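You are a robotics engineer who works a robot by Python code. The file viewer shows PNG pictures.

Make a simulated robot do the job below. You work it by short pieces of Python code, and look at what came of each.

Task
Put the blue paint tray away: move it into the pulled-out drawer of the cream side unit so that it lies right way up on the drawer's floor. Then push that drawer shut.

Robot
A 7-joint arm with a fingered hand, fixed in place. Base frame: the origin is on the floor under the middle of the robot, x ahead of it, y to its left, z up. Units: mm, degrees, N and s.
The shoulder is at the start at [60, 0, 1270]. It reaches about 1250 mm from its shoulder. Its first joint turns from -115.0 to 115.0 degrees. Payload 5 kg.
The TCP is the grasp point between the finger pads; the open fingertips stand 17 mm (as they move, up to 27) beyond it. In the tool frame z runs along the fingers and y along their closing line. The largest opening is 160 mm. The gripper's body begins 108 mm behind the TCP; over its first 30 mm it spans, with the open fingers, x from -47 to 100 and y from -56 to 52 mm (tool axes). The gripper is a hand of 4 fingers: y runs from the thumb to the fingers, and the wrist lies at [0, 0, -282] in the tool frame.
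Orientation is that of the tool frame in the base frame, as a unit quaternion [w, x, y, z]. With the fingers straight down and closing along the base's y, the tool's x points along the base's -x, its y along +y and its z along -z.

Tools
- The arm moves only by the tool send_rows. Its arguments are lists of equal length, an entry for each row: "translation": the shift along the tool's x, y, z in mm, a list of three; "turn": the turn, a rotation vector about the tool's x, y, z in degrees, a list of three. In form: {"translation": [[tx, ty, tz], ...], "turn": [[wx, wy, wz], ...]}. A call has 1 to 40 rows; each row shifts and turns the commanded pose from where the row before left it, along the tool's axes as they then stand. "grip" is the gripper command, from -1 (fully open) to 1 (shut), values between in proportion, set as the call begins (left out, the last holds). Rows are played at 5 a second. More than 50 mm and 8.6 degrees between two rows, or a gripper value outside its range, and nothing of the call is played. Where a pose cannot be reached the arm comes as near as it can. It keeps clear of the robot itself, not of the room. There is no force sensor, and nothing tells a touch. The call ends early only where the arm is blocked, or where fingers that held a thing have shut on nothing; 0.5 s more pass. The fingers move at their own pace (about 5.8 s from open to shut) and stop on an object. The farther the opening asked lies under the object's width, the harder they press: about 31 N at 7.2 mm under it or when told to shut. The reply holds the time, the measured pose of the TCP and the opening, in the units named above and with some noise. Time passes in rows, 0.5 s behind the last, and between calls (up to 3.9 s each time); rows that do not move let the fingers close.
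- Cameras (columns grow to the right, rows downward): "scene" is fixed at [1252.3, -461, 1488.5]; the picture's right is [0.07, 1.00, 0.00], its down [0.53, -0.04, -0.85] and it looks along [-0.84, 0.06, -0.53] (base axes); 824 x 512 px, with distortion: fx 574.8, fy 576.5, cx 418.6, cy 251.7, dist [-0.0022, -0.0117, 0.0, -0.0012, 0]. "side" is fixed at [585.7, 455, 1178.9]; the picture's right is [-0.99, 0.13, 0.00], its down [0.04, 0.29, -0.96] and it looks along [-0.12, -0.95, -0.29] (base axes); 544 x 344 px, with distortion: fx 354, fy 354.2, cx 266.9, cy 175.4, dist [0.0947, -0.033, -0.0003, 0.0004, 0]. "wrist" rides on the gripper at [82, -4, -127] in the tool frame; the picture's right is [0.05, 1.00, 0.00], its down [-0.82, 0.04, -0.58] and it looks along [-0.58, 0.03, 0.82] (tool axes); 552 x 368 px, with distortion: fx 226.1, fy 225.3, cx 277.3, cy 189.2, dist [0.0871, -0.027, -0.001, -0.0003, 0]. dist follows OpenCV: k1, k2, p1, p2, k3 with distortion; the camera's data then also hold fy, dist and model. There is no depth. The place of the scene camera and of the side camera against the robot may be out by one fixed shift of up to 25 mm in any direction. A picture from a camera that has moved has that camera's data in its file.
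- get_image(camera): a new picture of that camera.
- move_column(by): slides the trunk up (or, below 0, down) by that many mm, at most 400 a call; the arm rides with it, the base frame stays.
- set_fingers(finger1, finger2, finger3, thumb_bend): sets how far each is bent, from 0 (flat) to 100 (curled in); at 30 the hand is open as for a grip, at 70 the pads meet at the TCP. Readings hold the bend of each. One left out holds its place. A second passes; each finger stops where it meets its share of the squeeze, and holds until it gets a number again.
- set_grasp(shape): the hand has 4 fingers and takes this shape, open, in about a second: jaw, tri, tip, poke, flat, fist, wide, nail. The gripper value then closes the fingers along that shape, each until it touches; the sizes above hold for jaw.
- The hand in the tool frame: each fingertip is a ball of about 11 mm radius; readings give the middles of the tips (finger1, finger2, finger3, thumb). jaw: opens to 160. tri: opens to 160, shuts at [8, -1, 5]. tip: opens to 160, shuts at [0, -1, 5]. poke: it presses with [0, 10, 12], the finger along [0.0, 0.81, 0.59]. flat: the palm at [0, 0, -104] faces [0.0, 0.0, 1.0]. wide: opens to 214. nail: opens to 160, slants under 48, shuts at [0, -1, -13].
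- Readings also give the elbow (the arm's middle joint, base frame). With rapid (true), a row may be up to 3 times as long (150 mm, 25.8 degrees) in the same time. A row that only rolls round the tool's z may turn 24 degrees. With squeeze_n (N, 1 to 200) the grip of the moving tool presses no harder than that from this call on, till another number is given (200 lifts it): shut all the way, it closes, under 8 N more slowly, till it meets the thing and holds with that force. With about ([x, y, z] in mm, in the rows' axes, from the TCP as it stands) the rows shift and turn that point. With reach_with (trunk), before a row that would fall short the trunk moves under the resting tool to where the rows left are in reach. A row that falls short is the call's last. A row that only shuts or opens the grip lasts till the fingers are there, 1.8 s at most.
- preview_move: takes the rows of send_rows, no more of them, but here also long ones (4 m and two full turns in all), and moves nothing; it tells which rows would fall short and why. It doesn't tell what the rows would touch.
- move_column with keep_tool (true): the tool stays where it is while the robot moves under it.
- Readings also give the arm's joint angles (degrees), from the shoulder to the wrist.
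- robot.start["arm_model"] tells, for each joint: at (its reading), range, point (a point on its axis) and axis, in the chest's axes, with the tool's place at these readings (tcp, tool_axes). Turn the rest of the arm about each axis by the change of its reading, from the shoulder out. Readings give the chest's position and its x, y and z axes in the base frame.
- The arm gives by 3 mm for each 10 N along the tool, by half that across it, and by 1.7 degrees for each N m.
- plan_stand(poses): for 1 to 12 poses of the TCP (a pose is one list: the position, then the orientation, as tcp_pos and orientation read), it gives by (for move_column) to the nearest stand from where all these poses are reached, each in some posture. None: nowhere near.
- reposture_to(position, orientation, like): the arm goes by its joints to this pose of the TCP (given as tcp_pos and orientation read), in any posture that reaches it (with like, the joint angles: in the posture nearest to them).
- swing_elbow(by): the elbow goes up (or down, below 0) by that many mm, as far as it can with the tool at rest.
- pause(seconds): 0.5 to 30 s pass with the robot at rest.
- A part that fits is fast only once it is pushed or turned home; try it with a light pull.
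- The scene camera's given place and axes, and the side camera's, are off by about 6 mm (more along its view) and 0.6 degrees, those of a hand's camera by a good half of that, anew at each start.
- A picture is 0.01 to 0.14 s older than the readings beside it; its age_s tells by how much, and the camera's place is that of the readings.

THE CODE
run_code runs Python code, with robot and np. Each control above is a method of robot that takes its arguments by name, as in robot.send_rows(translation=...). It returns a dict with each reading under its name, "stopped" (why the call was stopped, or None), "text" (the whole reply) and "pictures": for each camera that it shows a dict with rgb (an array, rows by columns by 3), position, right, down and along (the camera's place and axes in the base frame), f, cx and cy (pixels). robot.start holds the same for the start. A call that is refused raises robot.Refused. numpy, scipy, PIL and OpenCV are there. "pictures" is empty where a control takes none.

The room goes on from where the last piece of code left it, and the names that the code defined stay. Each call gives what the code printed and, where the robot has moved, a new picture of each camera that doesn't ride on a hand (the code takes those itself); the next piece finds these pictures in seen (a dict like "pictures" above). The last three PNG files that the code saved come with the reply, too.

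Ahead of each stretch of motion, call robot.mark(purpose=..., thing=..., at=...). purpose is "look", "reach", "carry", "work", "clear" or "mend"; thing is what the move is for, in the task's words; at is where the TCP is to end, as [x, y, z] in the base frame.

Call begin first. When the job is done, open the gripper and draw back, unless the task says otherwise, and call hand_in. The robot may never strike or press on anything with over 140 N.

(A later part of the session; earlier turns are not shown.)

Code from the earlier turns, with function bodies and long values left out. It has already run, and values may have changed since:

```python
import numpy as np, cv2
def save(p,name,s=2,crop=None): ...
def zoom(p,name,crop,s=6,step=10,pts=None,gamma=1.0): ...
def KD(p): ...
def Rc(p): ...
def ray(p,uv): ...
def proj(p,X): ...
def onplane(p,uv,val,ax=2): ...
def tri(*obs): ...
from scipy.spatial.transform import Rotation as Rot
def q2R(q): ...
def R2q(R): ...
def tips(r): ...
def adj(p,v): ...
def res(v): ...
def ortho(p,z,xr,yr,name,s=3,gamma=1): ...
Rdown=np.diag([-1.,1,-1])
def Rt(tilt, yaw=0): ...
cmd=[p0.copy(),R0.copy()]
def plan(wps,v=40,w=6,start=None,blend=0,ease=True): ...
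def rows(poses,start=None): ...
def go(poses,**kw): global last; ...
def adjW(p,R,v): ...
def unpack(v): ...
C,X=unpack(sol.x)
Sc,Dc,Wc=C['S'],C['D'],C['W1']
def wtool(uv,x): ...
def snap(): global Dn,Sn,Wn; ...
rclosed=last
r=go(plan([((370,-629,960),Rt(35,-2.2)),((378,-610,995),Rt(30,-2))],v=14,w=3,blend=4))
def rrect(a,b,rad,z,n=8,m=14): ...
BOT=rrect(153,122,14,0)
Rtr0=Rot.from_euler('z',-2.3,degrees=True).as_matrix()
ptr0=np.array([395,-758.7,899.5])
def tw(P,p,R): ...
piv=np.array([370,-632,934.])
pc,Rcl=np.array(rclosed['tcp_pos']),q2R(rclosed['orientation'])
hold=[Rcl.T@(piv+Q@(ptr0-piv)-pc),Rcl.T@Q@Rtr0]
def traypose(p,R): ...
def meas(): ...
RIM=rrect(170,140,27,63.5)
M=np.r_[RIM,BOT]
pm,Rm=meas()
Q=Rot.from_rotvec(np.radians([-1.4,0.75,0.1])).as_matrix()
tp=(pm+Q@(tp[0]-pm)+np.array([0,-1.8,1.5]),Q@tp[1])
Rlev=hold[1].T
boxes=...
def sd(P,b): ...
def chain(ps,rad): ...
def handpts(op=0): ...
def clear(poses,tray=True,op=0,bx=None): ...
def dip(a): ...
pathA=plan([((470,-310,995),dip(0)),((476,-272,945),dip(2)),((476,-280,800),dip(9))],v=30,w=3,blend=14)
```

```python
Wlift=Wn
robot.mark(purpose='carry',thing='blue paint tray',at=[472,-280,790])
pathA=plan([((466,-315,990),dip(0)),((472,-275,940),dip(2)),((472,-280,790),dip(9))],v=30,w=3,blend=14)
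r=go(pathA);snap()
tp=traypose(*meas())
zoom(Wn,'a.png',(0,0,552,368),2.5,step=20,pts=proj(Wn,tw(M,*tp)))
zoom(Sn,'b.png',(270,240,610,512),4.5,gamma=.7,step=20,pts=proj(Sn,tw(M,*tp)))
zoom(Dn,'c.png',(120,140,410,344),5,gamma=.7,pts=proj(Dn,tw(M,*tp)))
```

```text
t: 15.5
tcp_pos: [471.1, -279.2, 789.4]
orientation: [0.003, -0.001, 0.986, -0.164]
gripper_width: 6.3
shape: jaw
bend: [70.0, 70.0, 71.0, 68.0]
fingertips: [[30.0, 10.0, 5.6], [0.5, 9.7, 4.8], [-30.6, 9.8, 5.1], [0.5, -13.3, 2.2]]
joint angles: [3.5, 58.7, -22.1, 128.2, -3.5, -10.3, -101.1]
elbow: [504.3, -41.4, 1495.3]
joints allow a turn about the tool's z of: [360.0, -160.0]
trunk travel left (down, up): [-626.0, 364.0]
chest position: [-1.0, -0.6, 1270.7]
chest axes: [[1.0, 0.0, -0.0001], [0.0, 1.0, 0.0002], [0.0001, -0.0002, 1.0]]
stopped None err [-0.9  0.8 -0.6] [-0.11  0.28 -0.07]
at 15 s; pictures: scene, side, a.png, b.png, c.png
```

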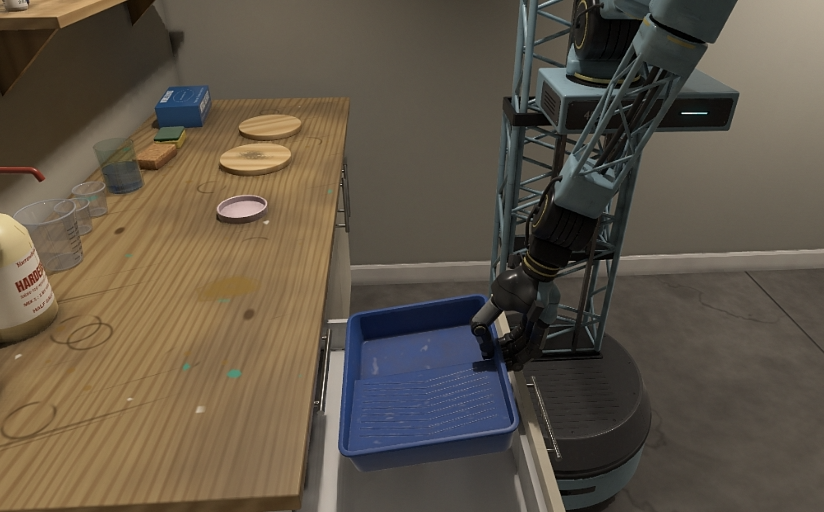

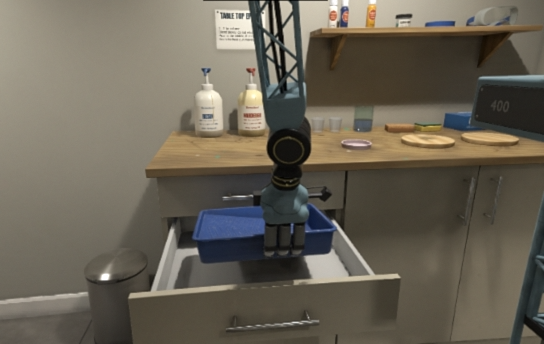

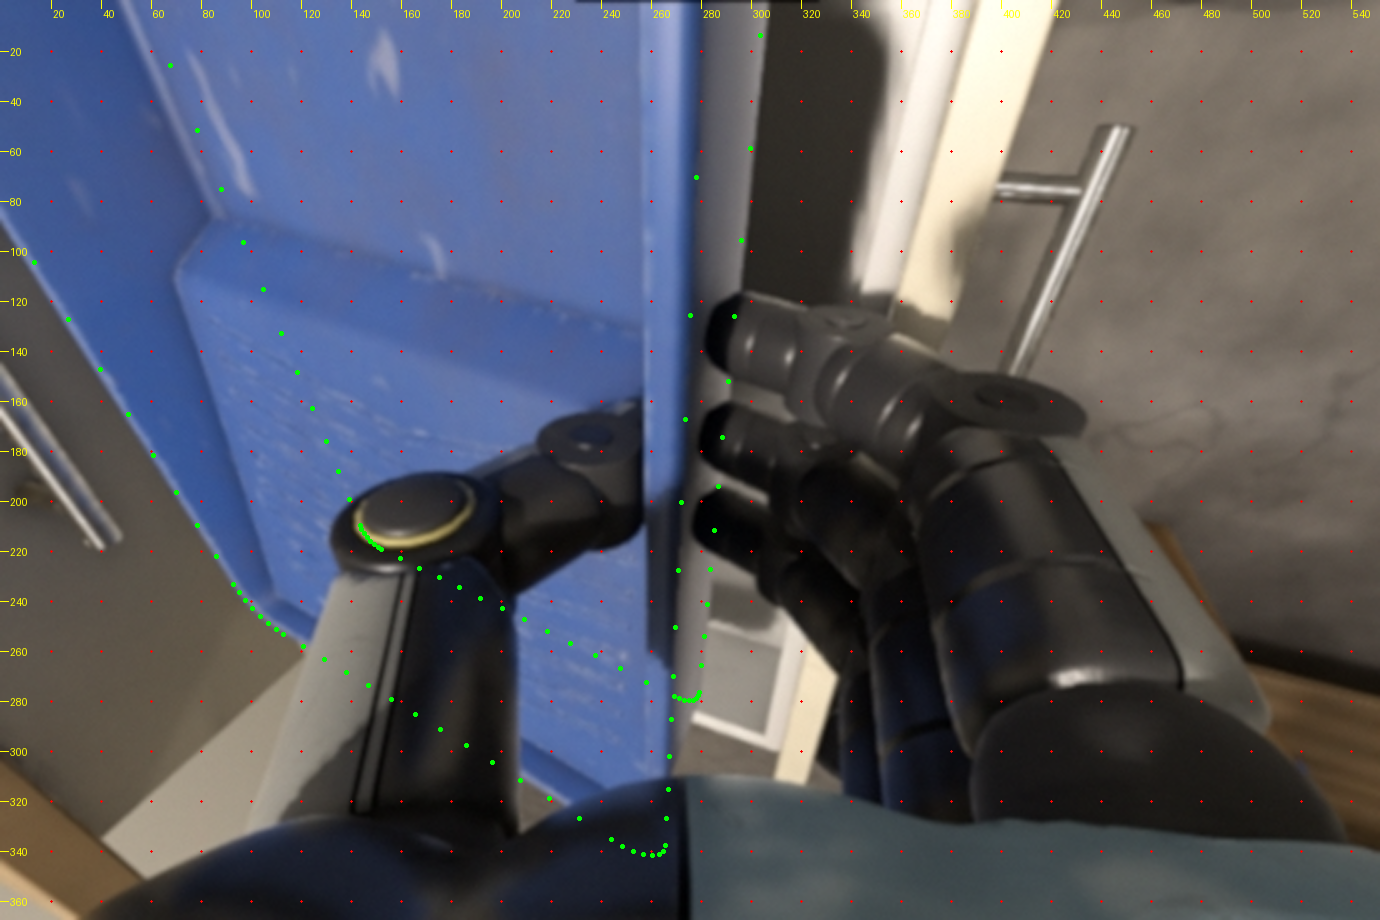

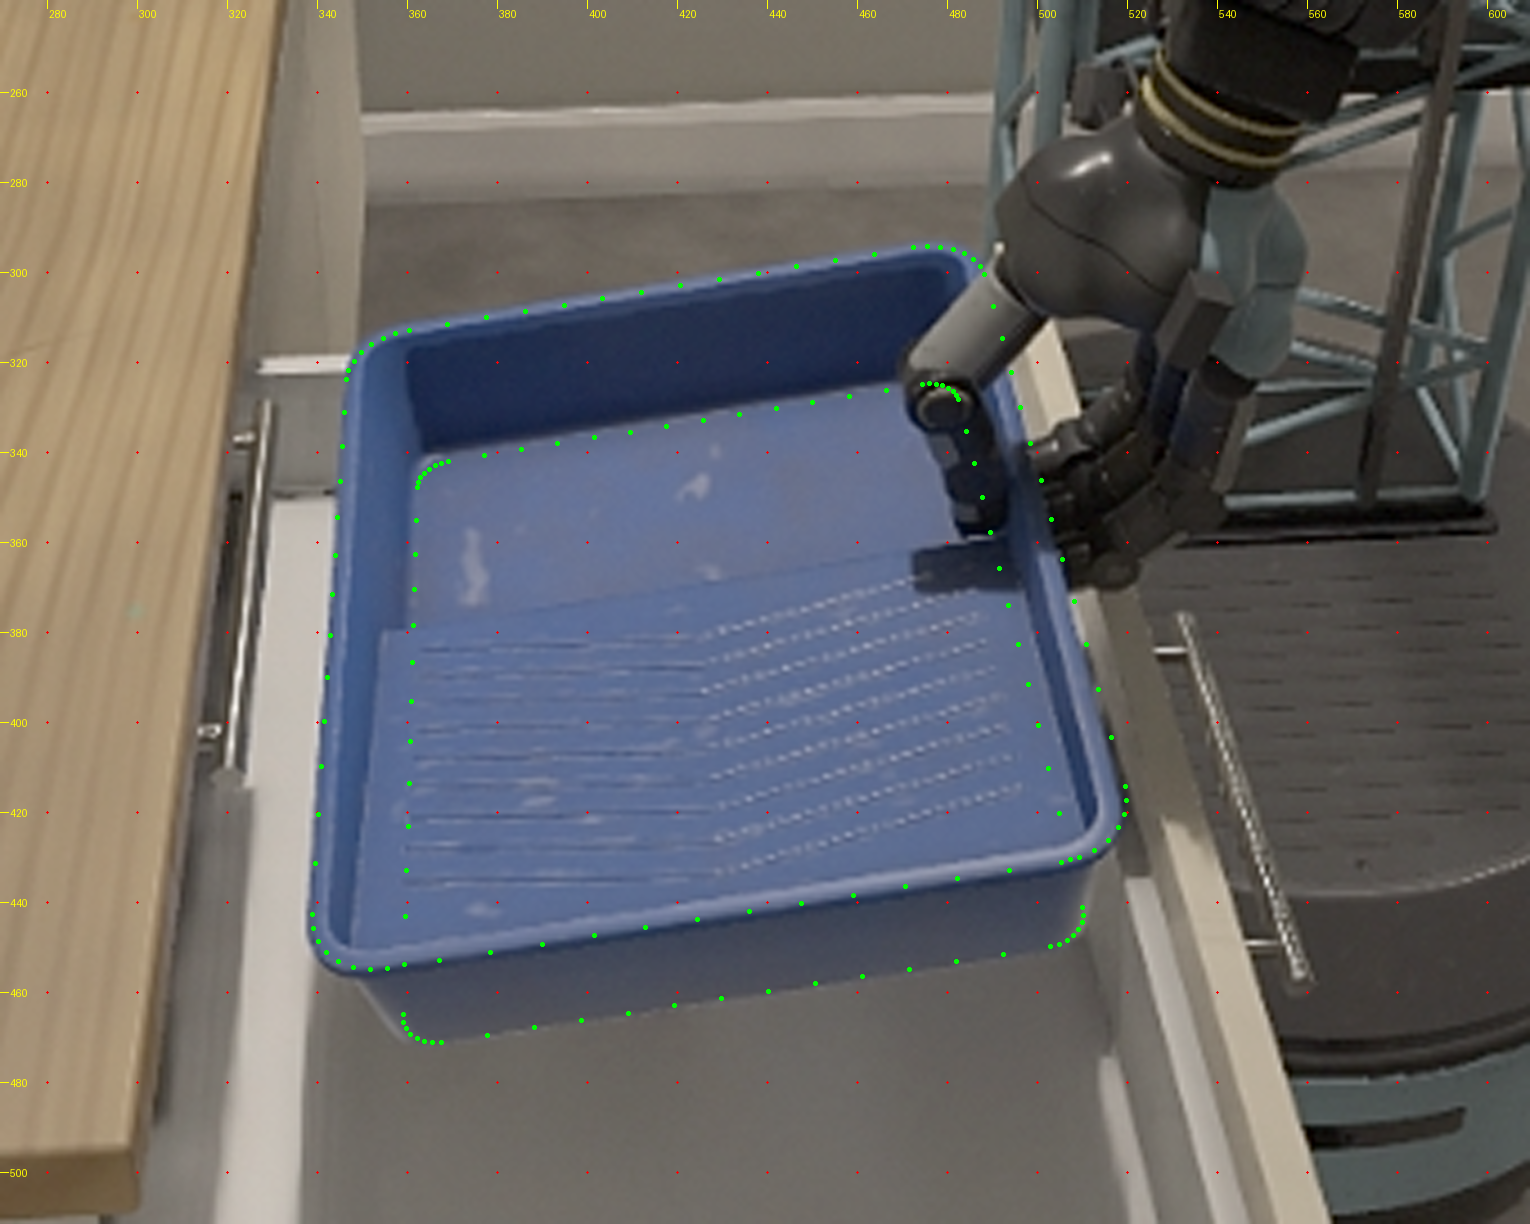

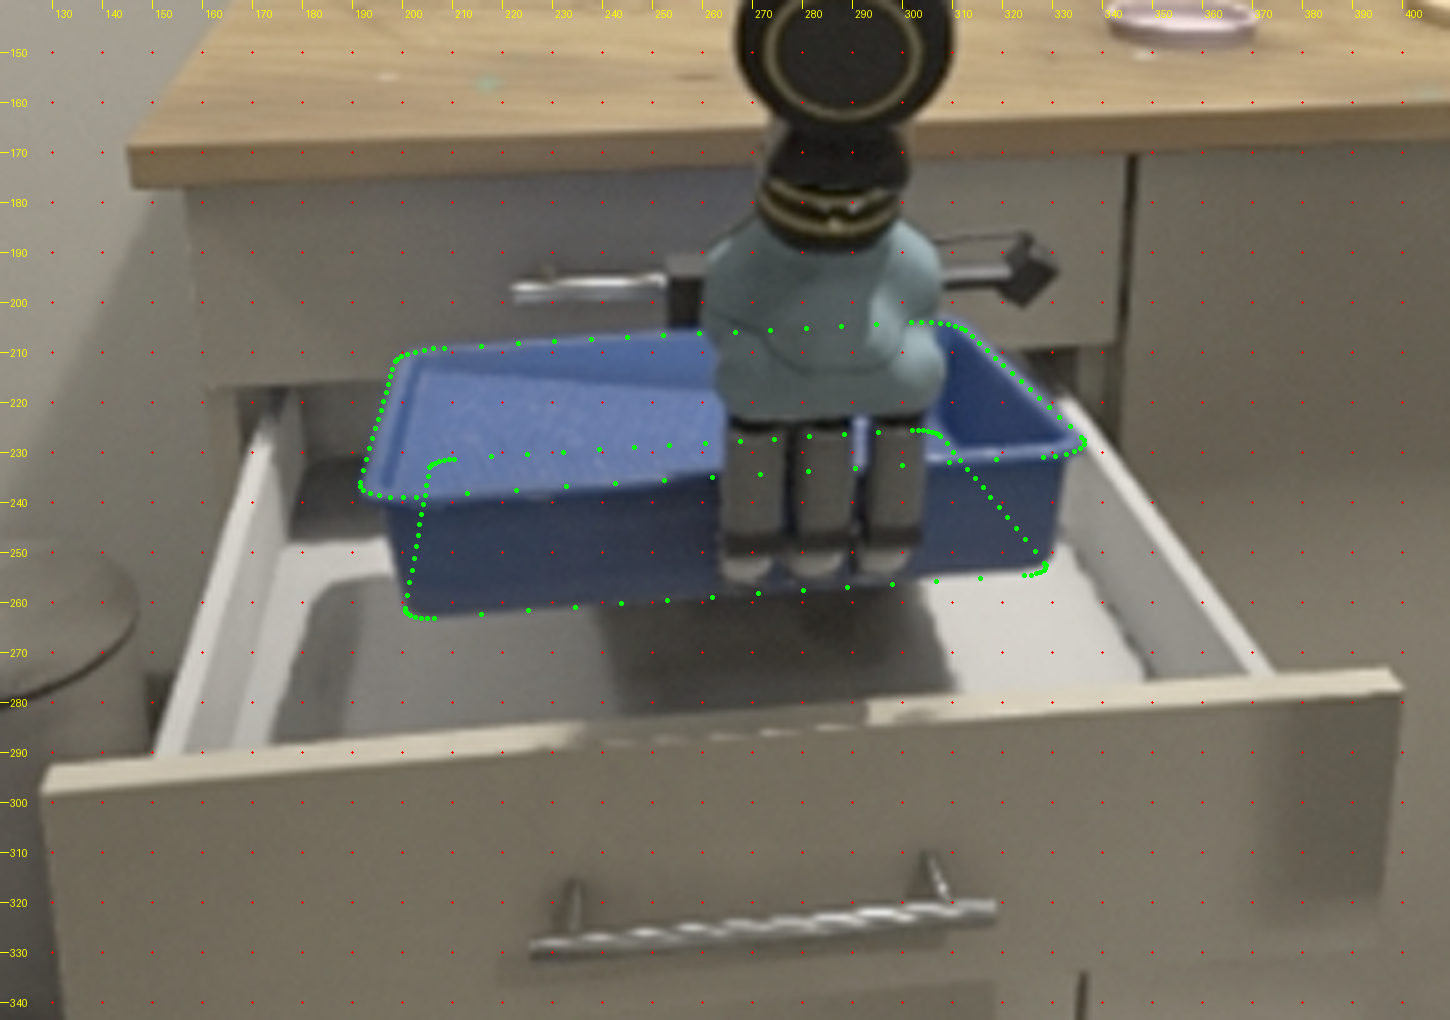

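```python
W3=Wn
print(tri((Wn,(446,50)),(Sc,(532.7,376)),(Dc,(318.5,322))),tri((Wn,(44,217)),(Sc,(321,411)),(Dc,(222,198.3))))
cp=[(753,-248,695),(753,-248,613),(753,-300,613),(753,-300,695),(765,-236,695),(799,-236,722),(799,-218,722)]
zoom(Wn,'a.png',(260,225,350,320),10,step=10,pts=proj(Wn,cp))
print([onplane(Wn,uv,z).round(1) for uv,z in [((423,0),722),((392,0),722),((376,0),695)]])
pathB=plan([((472,-305,735),dip(9)),((472,-345,692),dip(5)),((472,-385,668),dip(1)),((472,-388,660),dip(0))],v=20,w=3,blend=6)
clear(pathB);print(robot.preview_move(**rows(pathB))['text'])
```

```text
(array([ 401.2, -179.2,  653.8]), [2.6, 2.4, 1.1]) (array([ 602.1, -577.2,  797.9]), [1.2, 2.2, 1.0])
[array([ 375.2, -219.1,  722. ]), array([ 375.3, -235.7,  722. ]), array([ 373.6, -245.2,  695. ])]
[ 472. -283.  784.] hand panel 49 tray uhandle 28 panel 54
[ 472. -288.  772.] hand panel 40 tray uhandle 35 upper 50
[ 472. -296.  755.] hand panel 29 tray upper 42 uhandle 51
[ 472. -304.  737.] hand panel 22 tray upper 33 floor 48
[ 472. -317.  723.] hand panel 18 tray upper 23 floor 38
[ 472. -330.  708.] hand panel 17 tray upper 20 floor 30
[ 472. -343.  694.] hand fwall 24 tray floor 22 upper 25
[ 472. -359.  684.] hand fwall 31 tray floor 18 upper 28
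[ 472. -376.  674.] hand floor 35 tray floor 15 upper 30
[ 472. -385.  665.] hand floor 27 tray floor 12 upper 33
[ 472. -388.  660.] hand floor 21 tray floor 10 upper 36
every row is in reach
fingertips at the last pose, as now bent (base frame): [[442.0, -382.0, 651.0], [472.0, -382.0, 651.0], [502.0, -382.0, 651.0], [472.0, -401.0, 664.0]]
at 15 s; pictures: scene, side, a.png
```

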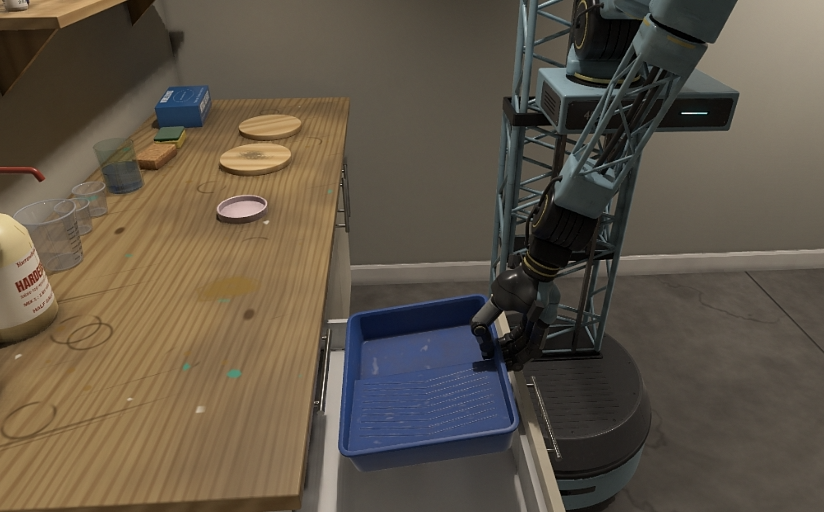

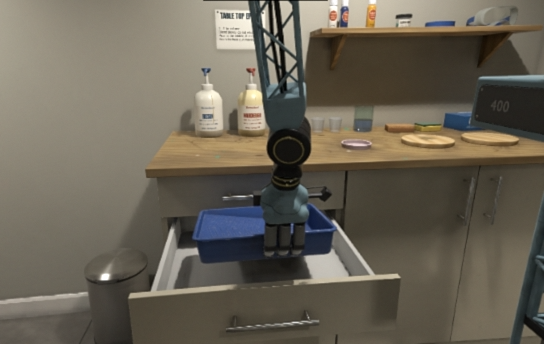

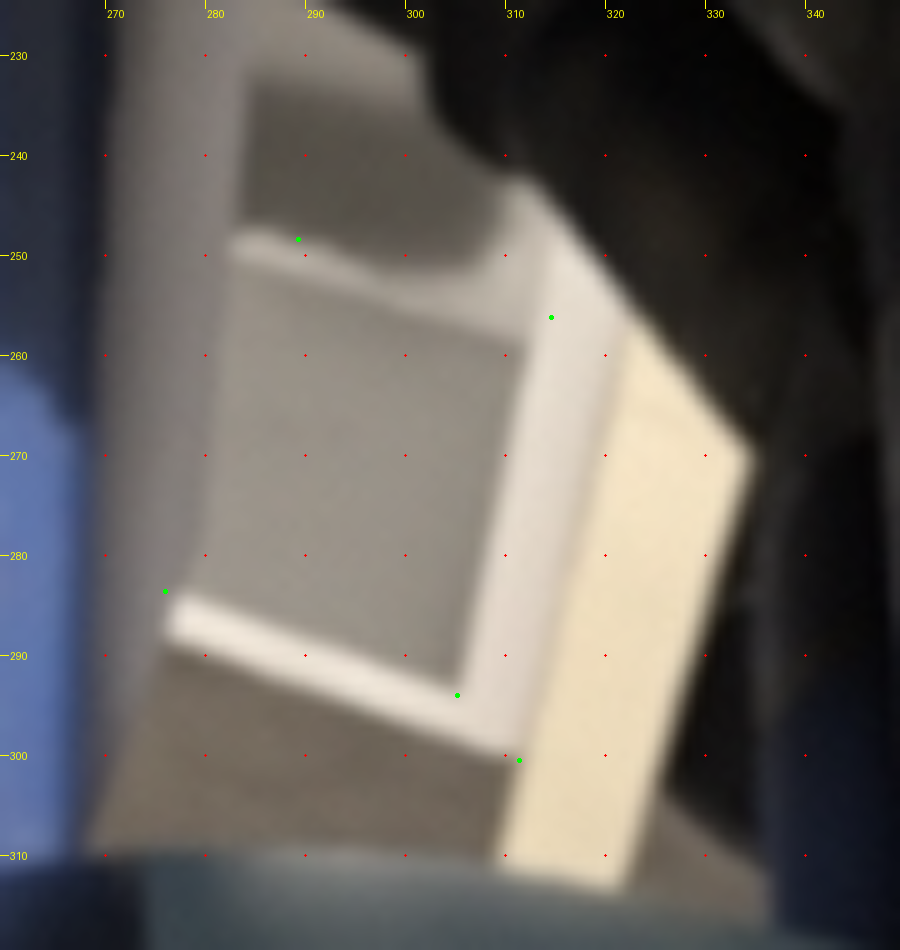

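```python
print([onplane(Wn,uv,753,0).round(1) for uv in [(311,259.2),(284,251),(305,293.5),(279,284)]])
boxes['floor']=((238,-750,600),(768,-236,620))
pathB=plan([((472,-305,737),dip(9)),((472,-345,695),dip(5)),((472,-385,672),dip(1)),((472,-388,662),dip(0))],v=20,w=3,blend=6)
clear(pathB)
robot.mark(purpose='carry',thing='blue paint tray',at=[472,-388,655])
r=go(pathB);snap()
tp=traypose(*meas());print(tp[0],Rot.from_matrix(tp[1]).as_euler('xyz',degrees=True))
zoom(Wn,'a.png',(0,0,552,368),2.5,step=20,pts=proj(Wn,tw(M,*tp)))
zoom(Sn,'b.png',(270,240,610,512),4.5,gamma=.7,step=20)
zoom(Dn,'c.png',(120,140,410,344),5,gamma=.7)
```

```text
[array([ 753. , -253.3,  622.6]), array([ 753. , -308.2,  623.1]), array([ 753. , -248.7,  694.2]), array([ 753. , -295. ,  693.7])]
[ 472. -283.  784.] hand panel 49 tray uhandle 28 panel 54
[ 472. -288.  773.] hand panel 41 tray uhandle 35 upper 49
[ 472. -296.  755.] hand panel 29 tray upper 41 uhandle 50
[ 472. -305.  738.] hand panel 23 tray upper 32 floor 44
[ 472. -318.  724.] hand panel 20 tray upper 21 floor 35
[ 472. -331.  710.] hand panel 19 tray upper 17 floor 27
[ 472. -345.  696.] hand fwall 26 tray floor 19 upper 23
[ 472. -361.  686.] hand fwall 33 tray floor 16 upper 25
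[ 472. -377.  676.] hand floor 33 tray floor 13 upper 27
[ 472. -386.  668.] hand floor 24 tray floor 10 upper 30
[ 472. -388.  662.] hand floor 18 tray floor 7 upper 34
t: 18.2
tcp_pos: [473.1, -387.4, 661.3]
orientation: [0.003, -0.001, 0.971, -0.24]
gripper_width: 5.8
shape: jaw
bend: [70.0, 71.0, 71.0, 68.0]
fingertips: [[30.0, 10.0, 5.6], [0.5, 9.7, 4.8], [-30.6, 9.8, 5.1], [0.5, -13.4, 3.7]]
joint angles: [5.0, 79.6, -27.0, 112.9, 2.8, -16.4, -101.7]
elbow: [555.7, -62.2, 1324.4]
joints allow a turn about the tool's z of: [360.0, -160.0]
trunk travel left (down, up): [-626.0, 364.0]
chest position: [0.6, -0.9, 1271.5]
chest axes: [[1.0, 0.0, -0.0002], [0.0, 1.0, 0.0], [0.0002, 0.0, 1.0]]
stopped None err [ 1.1  0.6 -0.7] [ 0.01  0.25 -0.14]
[ 503.047071   -516.70276069  626.00396038] [ 0.01039231  0.24829437 -0.13741455]
at 18 s; pictures: scene, side, a.png, b.png, c.png
```

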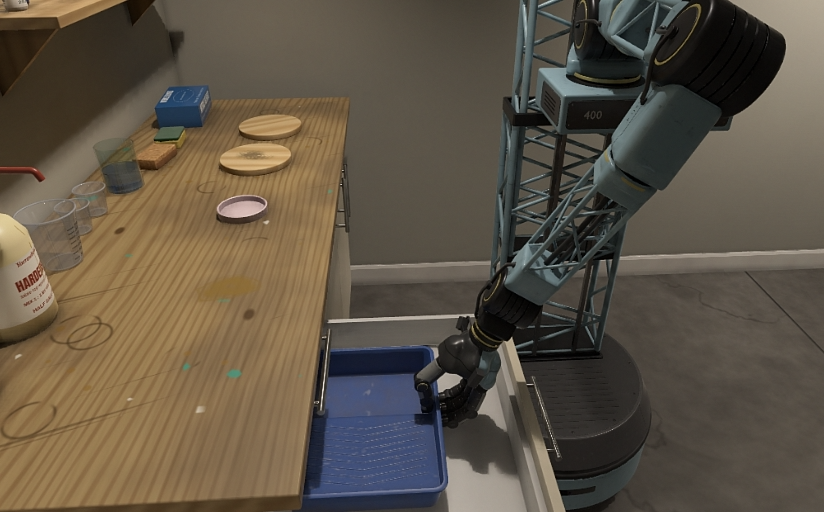

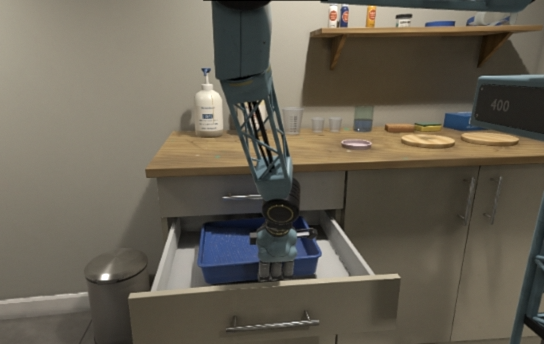

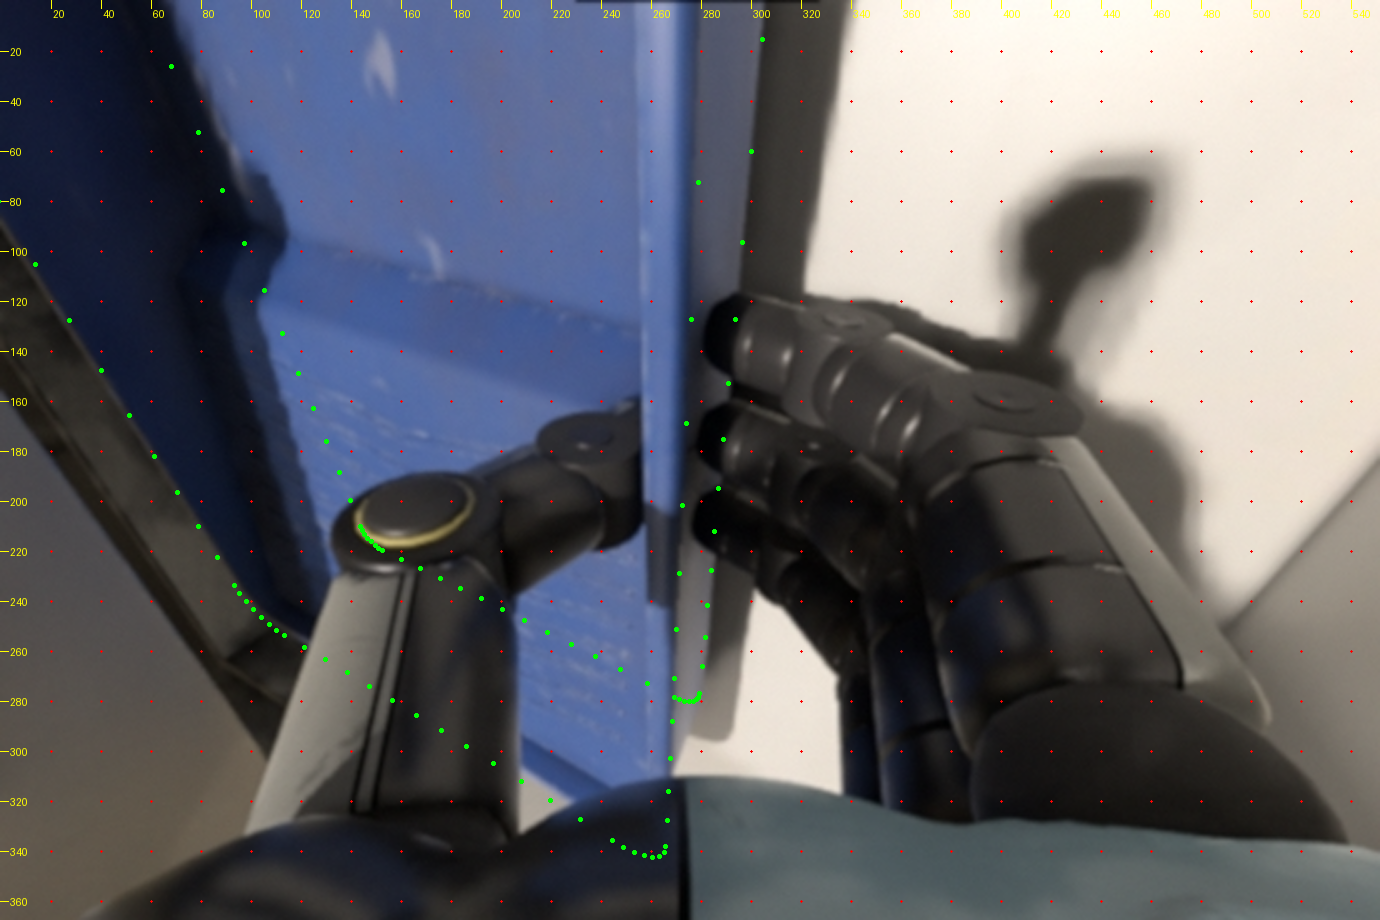

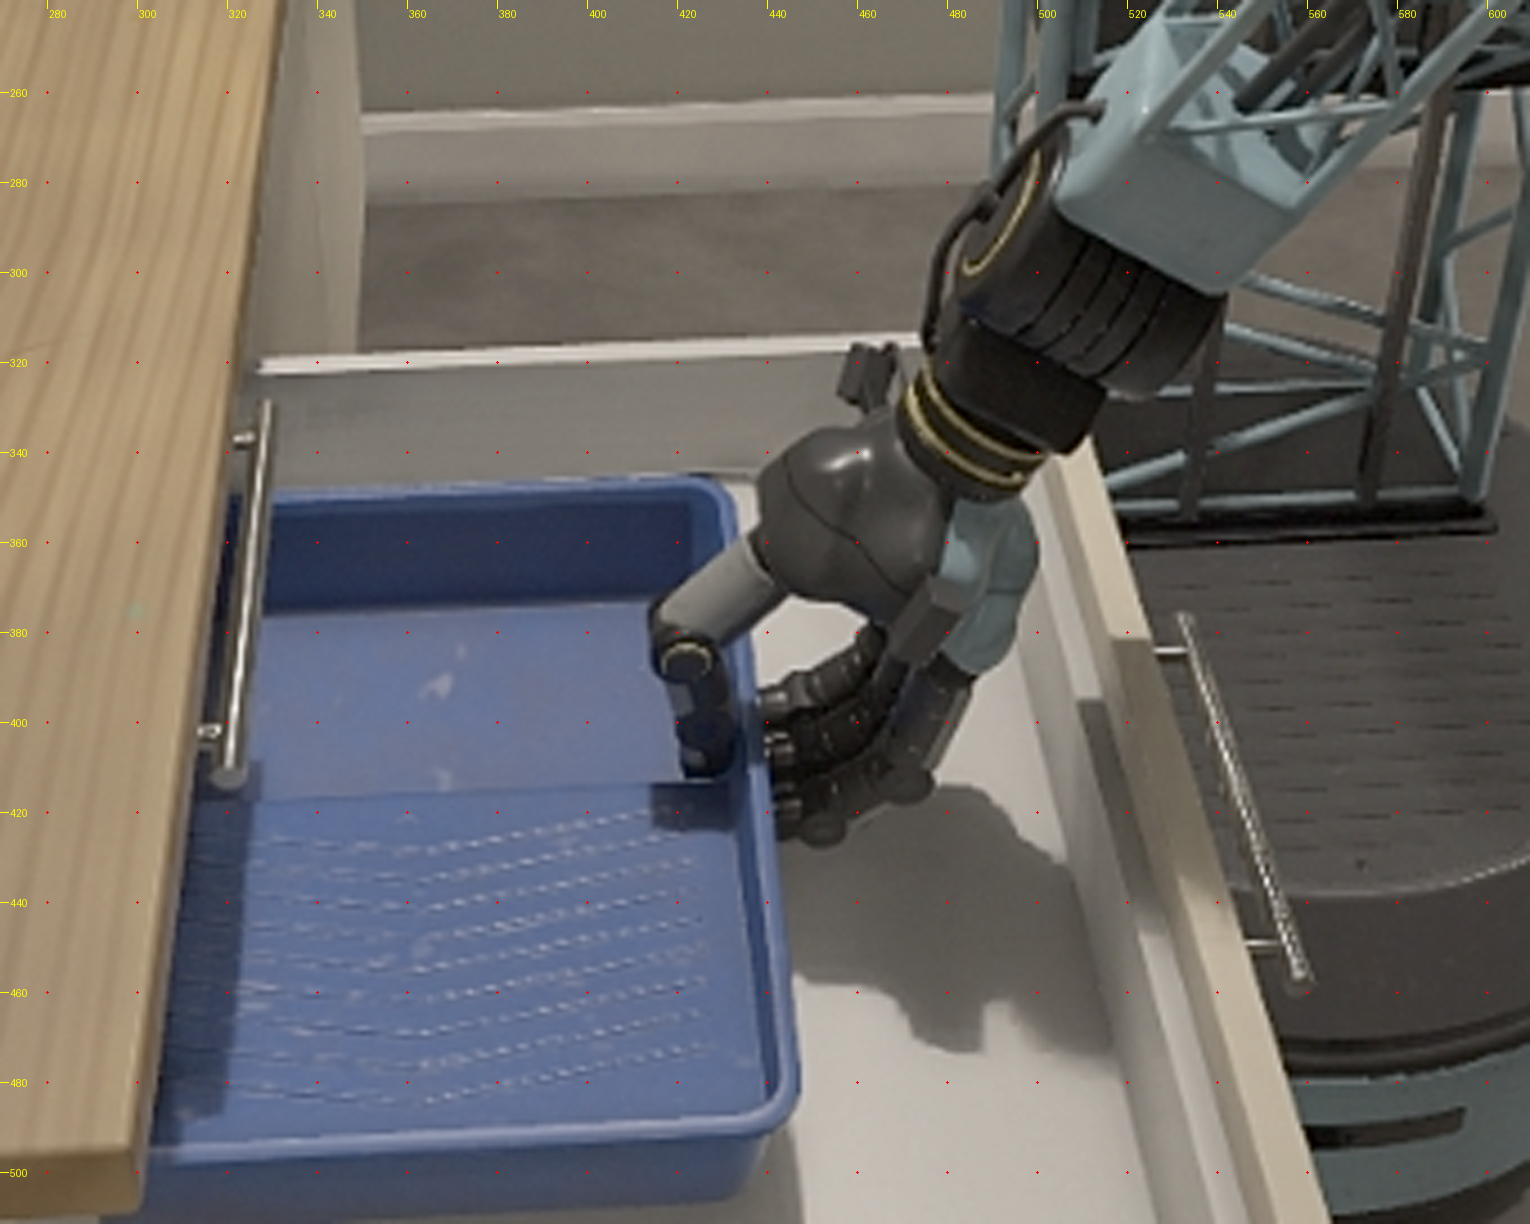

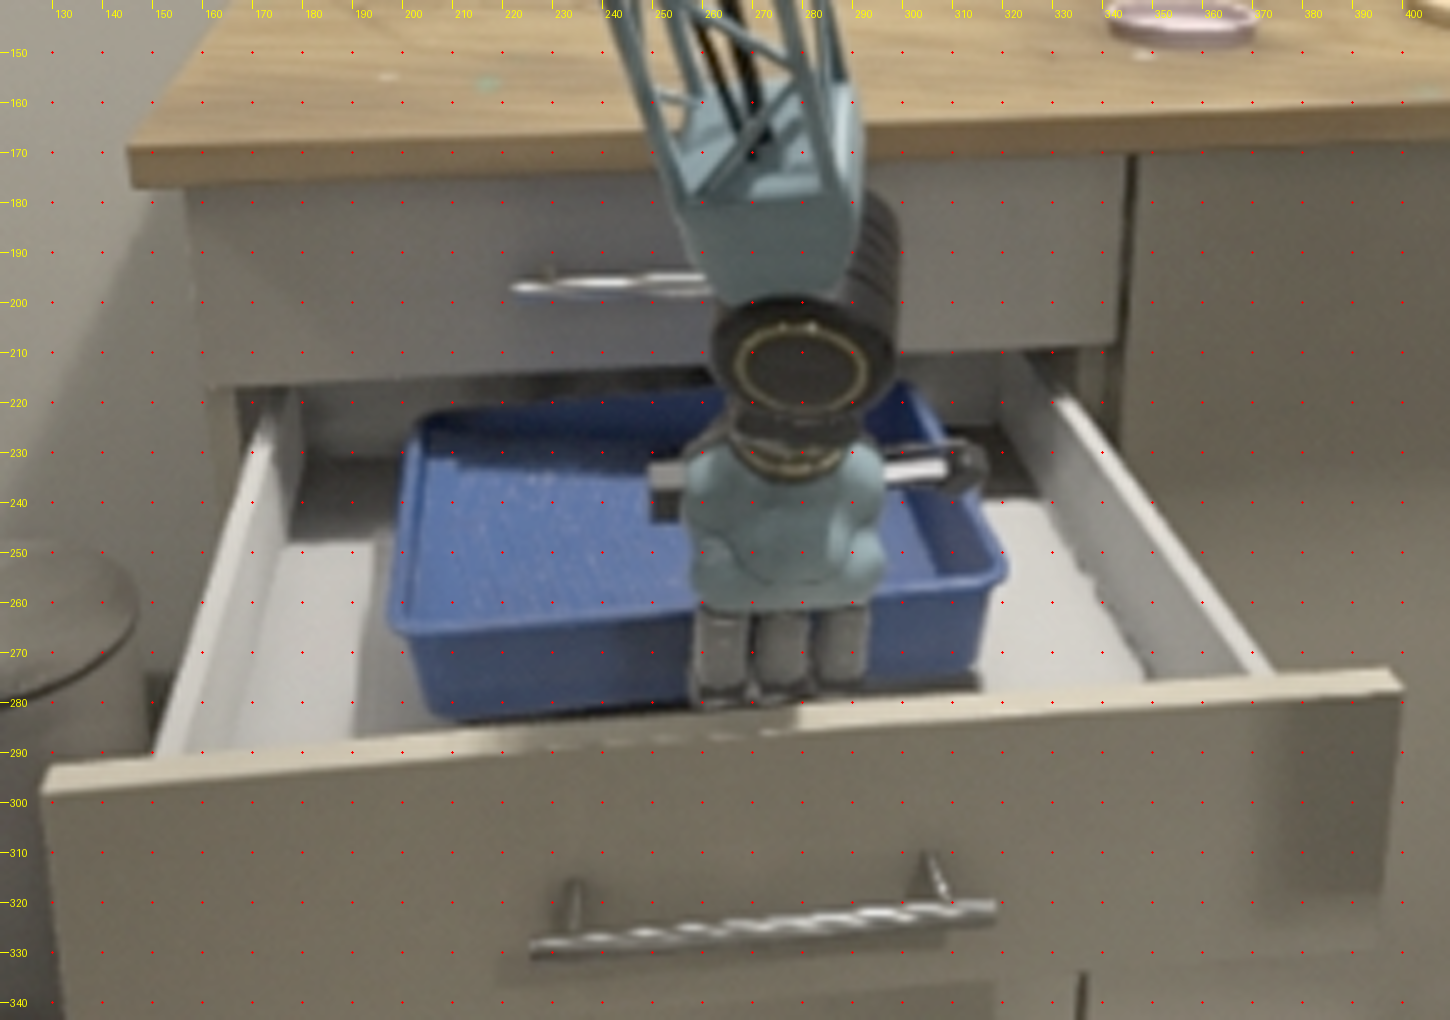

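```python
r=go([(np.array([472,-388,658.]),dip(0)),(np.array([472,-388,655.]),dip(0))])
snap();Wa=Wn
robot.mark(purpose='clear',thing='blue paint tray',at=[472,-388,655])
r=go([(cmd[0],cmd[1])],grip=0.58);snap()
zoom(Wa,'c.png',(0,0,552,368),2,step=20)
zoom(Wn,'a.png',(0,0,552,368),2,step=20)
zoom(Sn,'b.png',(270,240,610,512),4.5,gamma=.7,step=20,pts=proj(Sn,tw(M,np.array([503,-517,620]),np.eye(3))))
print(tips(r).round(1))
```

```text
t: 19.0
tcp_pos: [472.4, -389.0, 655.0]
orientation: [0.004, 0.0, 0.971, -0.24]
gripper_width: 5.7
shape: jaw
bend: [70.0, 71.0, 71.0, 68.0]
fingertips: [[30.0, 10.0, 5.6], [0.5, 9.7, 4.8], [-29.6, 9.2, 5.2], [0.5, -13.4, 3.7]]
joint angles: [4.9, 80.5, -27.0, 112.2, 2.9, -16.6, -101.4]
elbow: [555.0, -65.2, 1316.4]
joints allow a turn about the tool's z of: [360.0, -150.0]
trunk travel left (down, up): [-626.0, 364.0]
chest position: [0.5, -0.9, 1271.6]
chest axes: [[1.0, 0.0, -0.0001], [0.0, 1.0, 0.0], [0.0001, 0.0, 1.0]]
stopped None err [ 0.4 -1.   0. ] [ 0.01  0.11 -0.22]
t: 20.5
tcp_pos: [472.4, -389.0, 654.8]
orientation: [0.004, 0.0, 0.971, -0.24]
gripper_width: 32.7
shape: jaw
bend: [62.0, 62.0, 62.0, 62.0]
fingertips: [[29.7, 27.4, 5.5], [-0.6, 26.7, 5.8], [-29.7, 27.1, 6.2], [0.2, -29.0, 4.5]]
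joint angles: [5.0, 80.6, -27.0, 112.2, 2.9, -16.7, -101.4]
elbow: [555.0, -65.2, 1316.4]
joints allow a turn about the tool's z of: [360.0, -150.0]
trunk travel left (down, up): [-626.0, 364.0]
chest position: [0.5, -0.8, 1271.6]
chest axes: [[1.0, 0.0, -0.0001], [0.0, 1.0, 0.0], [0.0001, 0.0, 1.0]]
stopped None err [ 0.4 -1.  -0.2] [ 0.01  0.11 -0.22]
[[ 442.8 -367.4  636.9]
 [ 473.1 -368.1  637.2]
 [ 502.2 -367.9  636.9]
 [ 472.2 -416.8  664.3]]
at 21 s; pictures: scene, side, c.png, a.png, b.png
```

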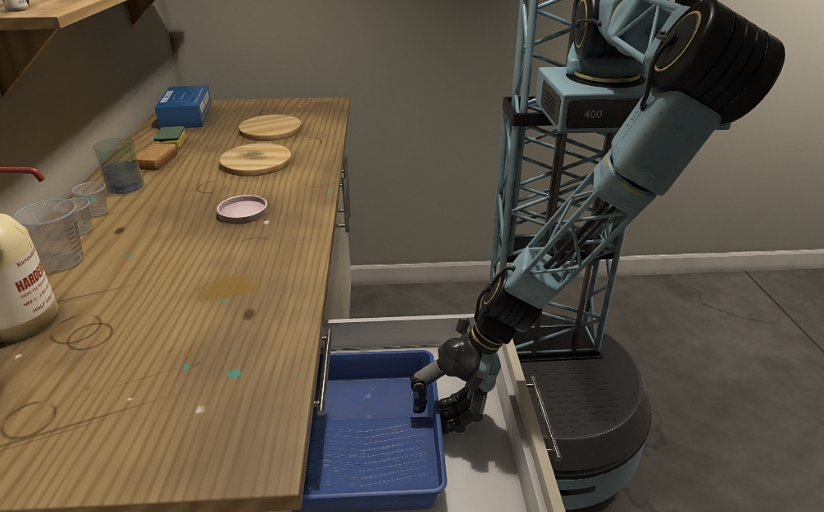

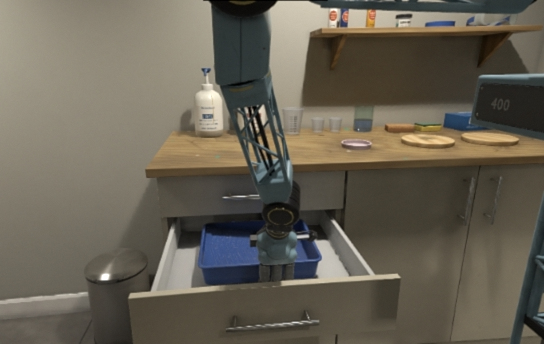

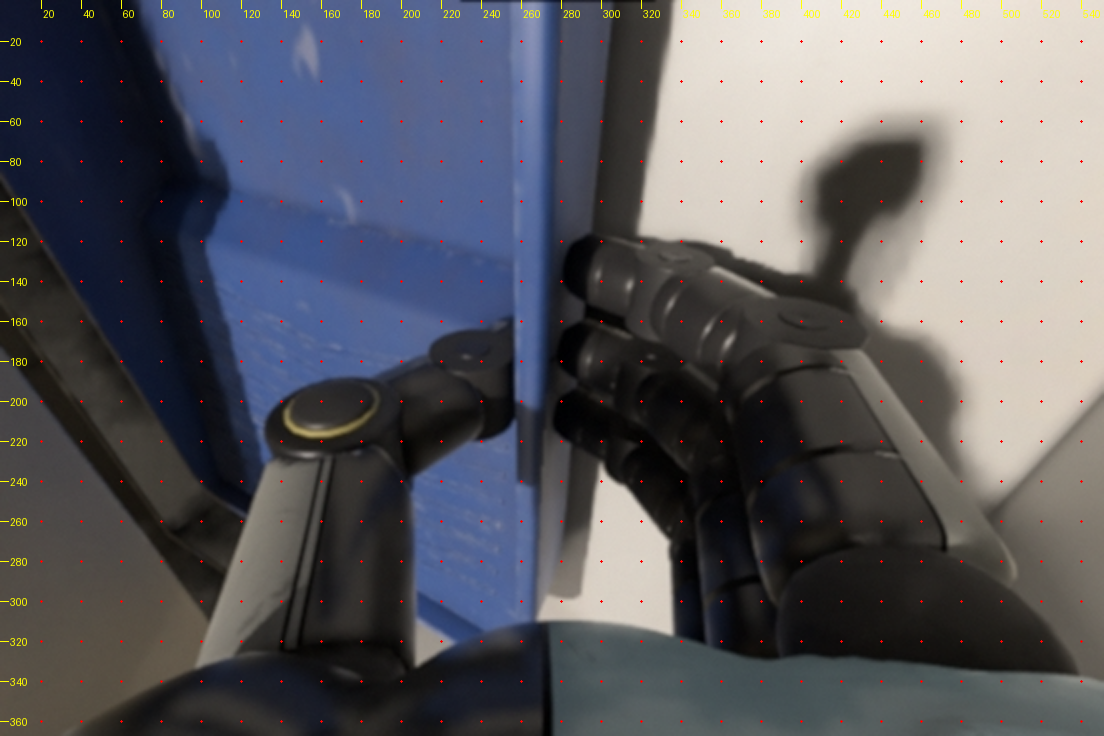

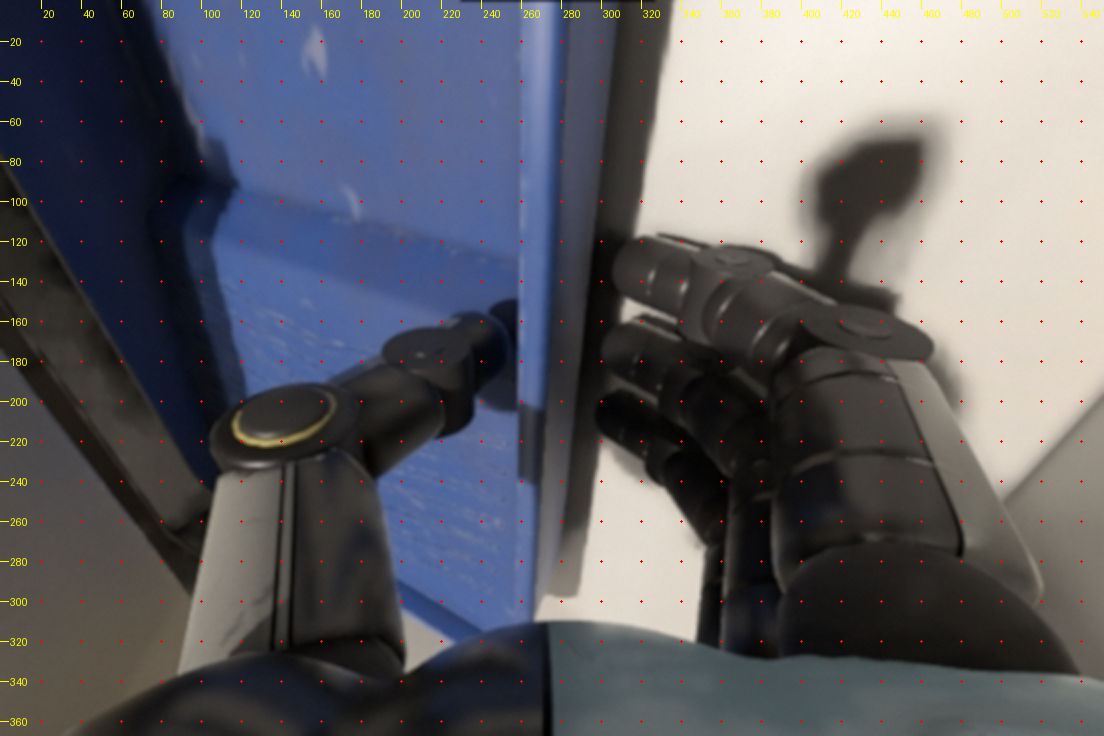

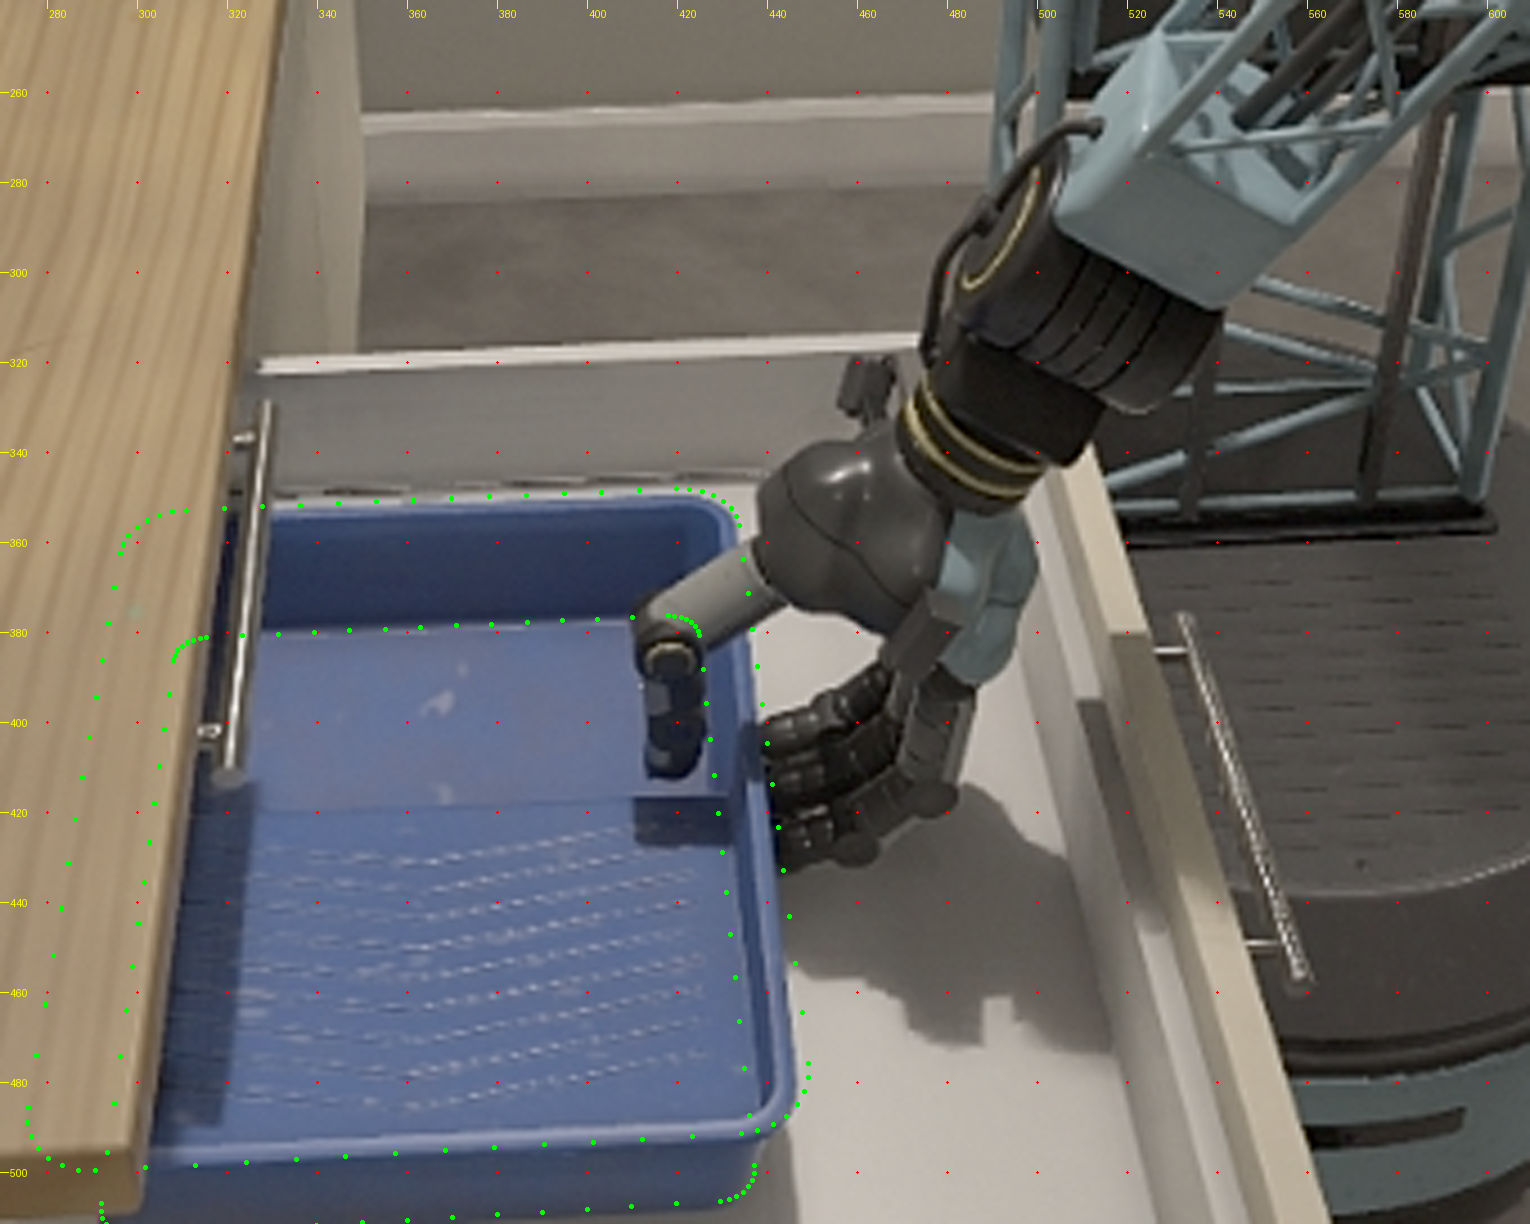

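```python
bx=dict(boxes);bx['handle']=((400,-218,648),(602,-173,661));bx['lip']=((333,-388,678),(673,-379,685));del bx['floor']
Rp=Rt(60)
pathC=plan([((472,-379,690),dip(0)),((474,-368,735),Rt(30)),((484,-290,778),Rt(42)),((497,-175,775),Rt(55)),((501,-140,725),Rt(60)),((501,-150,680.5),Rp)],v=32,w=6,blend=8)
clear(pathC,tray=False,op=33,bx=bx);print(robot.preview_move(**rows(pathC+[(np.array([501,-575,680.5]),Rp)]))['text'])
```

```text
[ 472. -385.  665.] hand lip 9
[ 472. -380.  684.] hand lip 7
[ 473. -373.  714.] hand lip 16
[ 475. -360.  739.] hand lip 39
[ 478. -334.  754.] hand panel 30
[ 482. -308.  768.] hand panel 24
[ 485. -280.  778.] hand panel 20
[ 489. -250.  777.] hand panel 17
[ 492. -220.  776.] hand panel 17
[ 495. -190.  775.] hand panel 34
[ 498. -166.  762.] hand panel 50
[ 500. -149.  737.] hand handle 47
[ 501. -143.  710.] hand handle 31
[ 501. -148.  690.] hand handle 21
[ 501. -150.  680.] hand handle 19
every row is in reach
fingertips at the last pose, as now bent (base frame): [[471.0, -567.0, 654.0], [501.0, -567.0, 654.0], [531.0, -567.0, 654.0], [501.0, -593.0, 704.0]]
at 21 s; pictures: scene, side
```

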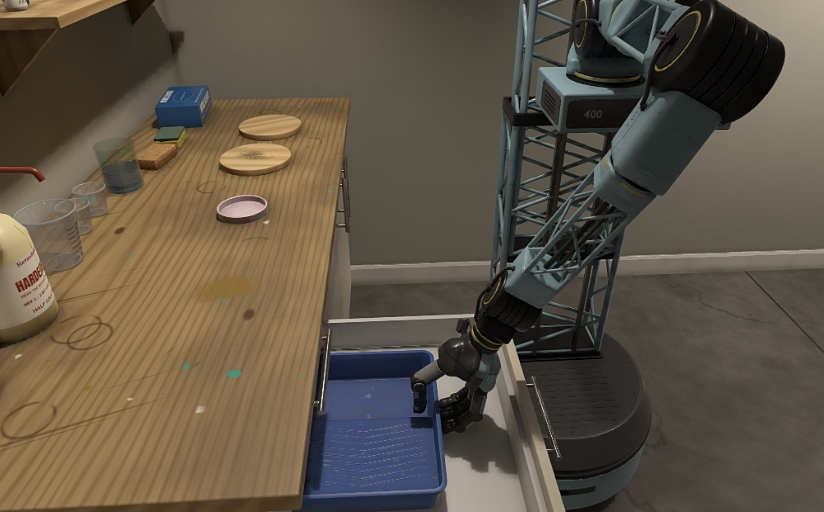

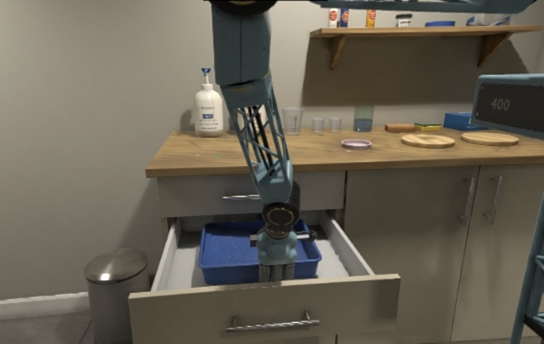

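```python
pathC=plan([((472,-380,690),dip(0)),((474,-369,740),Rt(30)),((484,-295,788),Rt(42)),((497,-180,785),Rt(55)),((501,-142,728),Rt(60)),((501,-150,680.5),Rp)],v=32,w=6,blend=8)
robot.mark(purpose='reach',thing='pulled-out drawer of the cream side unit',at=[501,-150,680.5])
r=go(pathC);snap();print(tips(r).round(1))
hp=[(x,-179,654) for x in range(401,602,20)]
zoom(Wn,'a.png',(0,0,552,368),2.5,step=20,pts=proj(Wn,hp))
zoom(Sn,'b.png',(280,260,680,512),4,gamma=.7,step=20)
```

```text
t: 24.9
tcp_pos: [502.6, -150.7, 680.3]
orientation: [-0.002, -0.001, 0.865, -0.502]
gripper_width: 32.8
shape: jaw
bend: [62.0, 62.0, 62.0, 62.0]
fingertips: [[29.7, 27.4, 5.5], [-0.6, 26.7, 5.8], [-29.7, 27.1, 6.2], [0.2, -29.0, 4.5]]
joint angles: [-55.4, 100.0, -38.9, 107.4, 0.4, 20.8, -45.9]
elbow: [358.8, 385.9, 1151.9]
joints allow a turn about the tool's z of: [0.0, -180.0]
trunk travel left (down, up): [-626.0, 364.0]
chest position: [0.6, -0.6, 1271.0]
chest axes: [[1.0, 0.0001, -0.0002], [-0.0001, 1.0, -0.0001], [0.0002, 0.0001, 1.0]]
stopped None err [ 1.6 -0.7 -0.2] [-0.26  0.26 -0.02]
[[ 472.8 -141.9  653.9]
 [ 503.1 -142.5  654.2]
 [ 532.2 -142.6  653.6]
 [ 502.5 -169.   703.2]]
at 25 s; pictures: scene, side, a.png, b.png
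```

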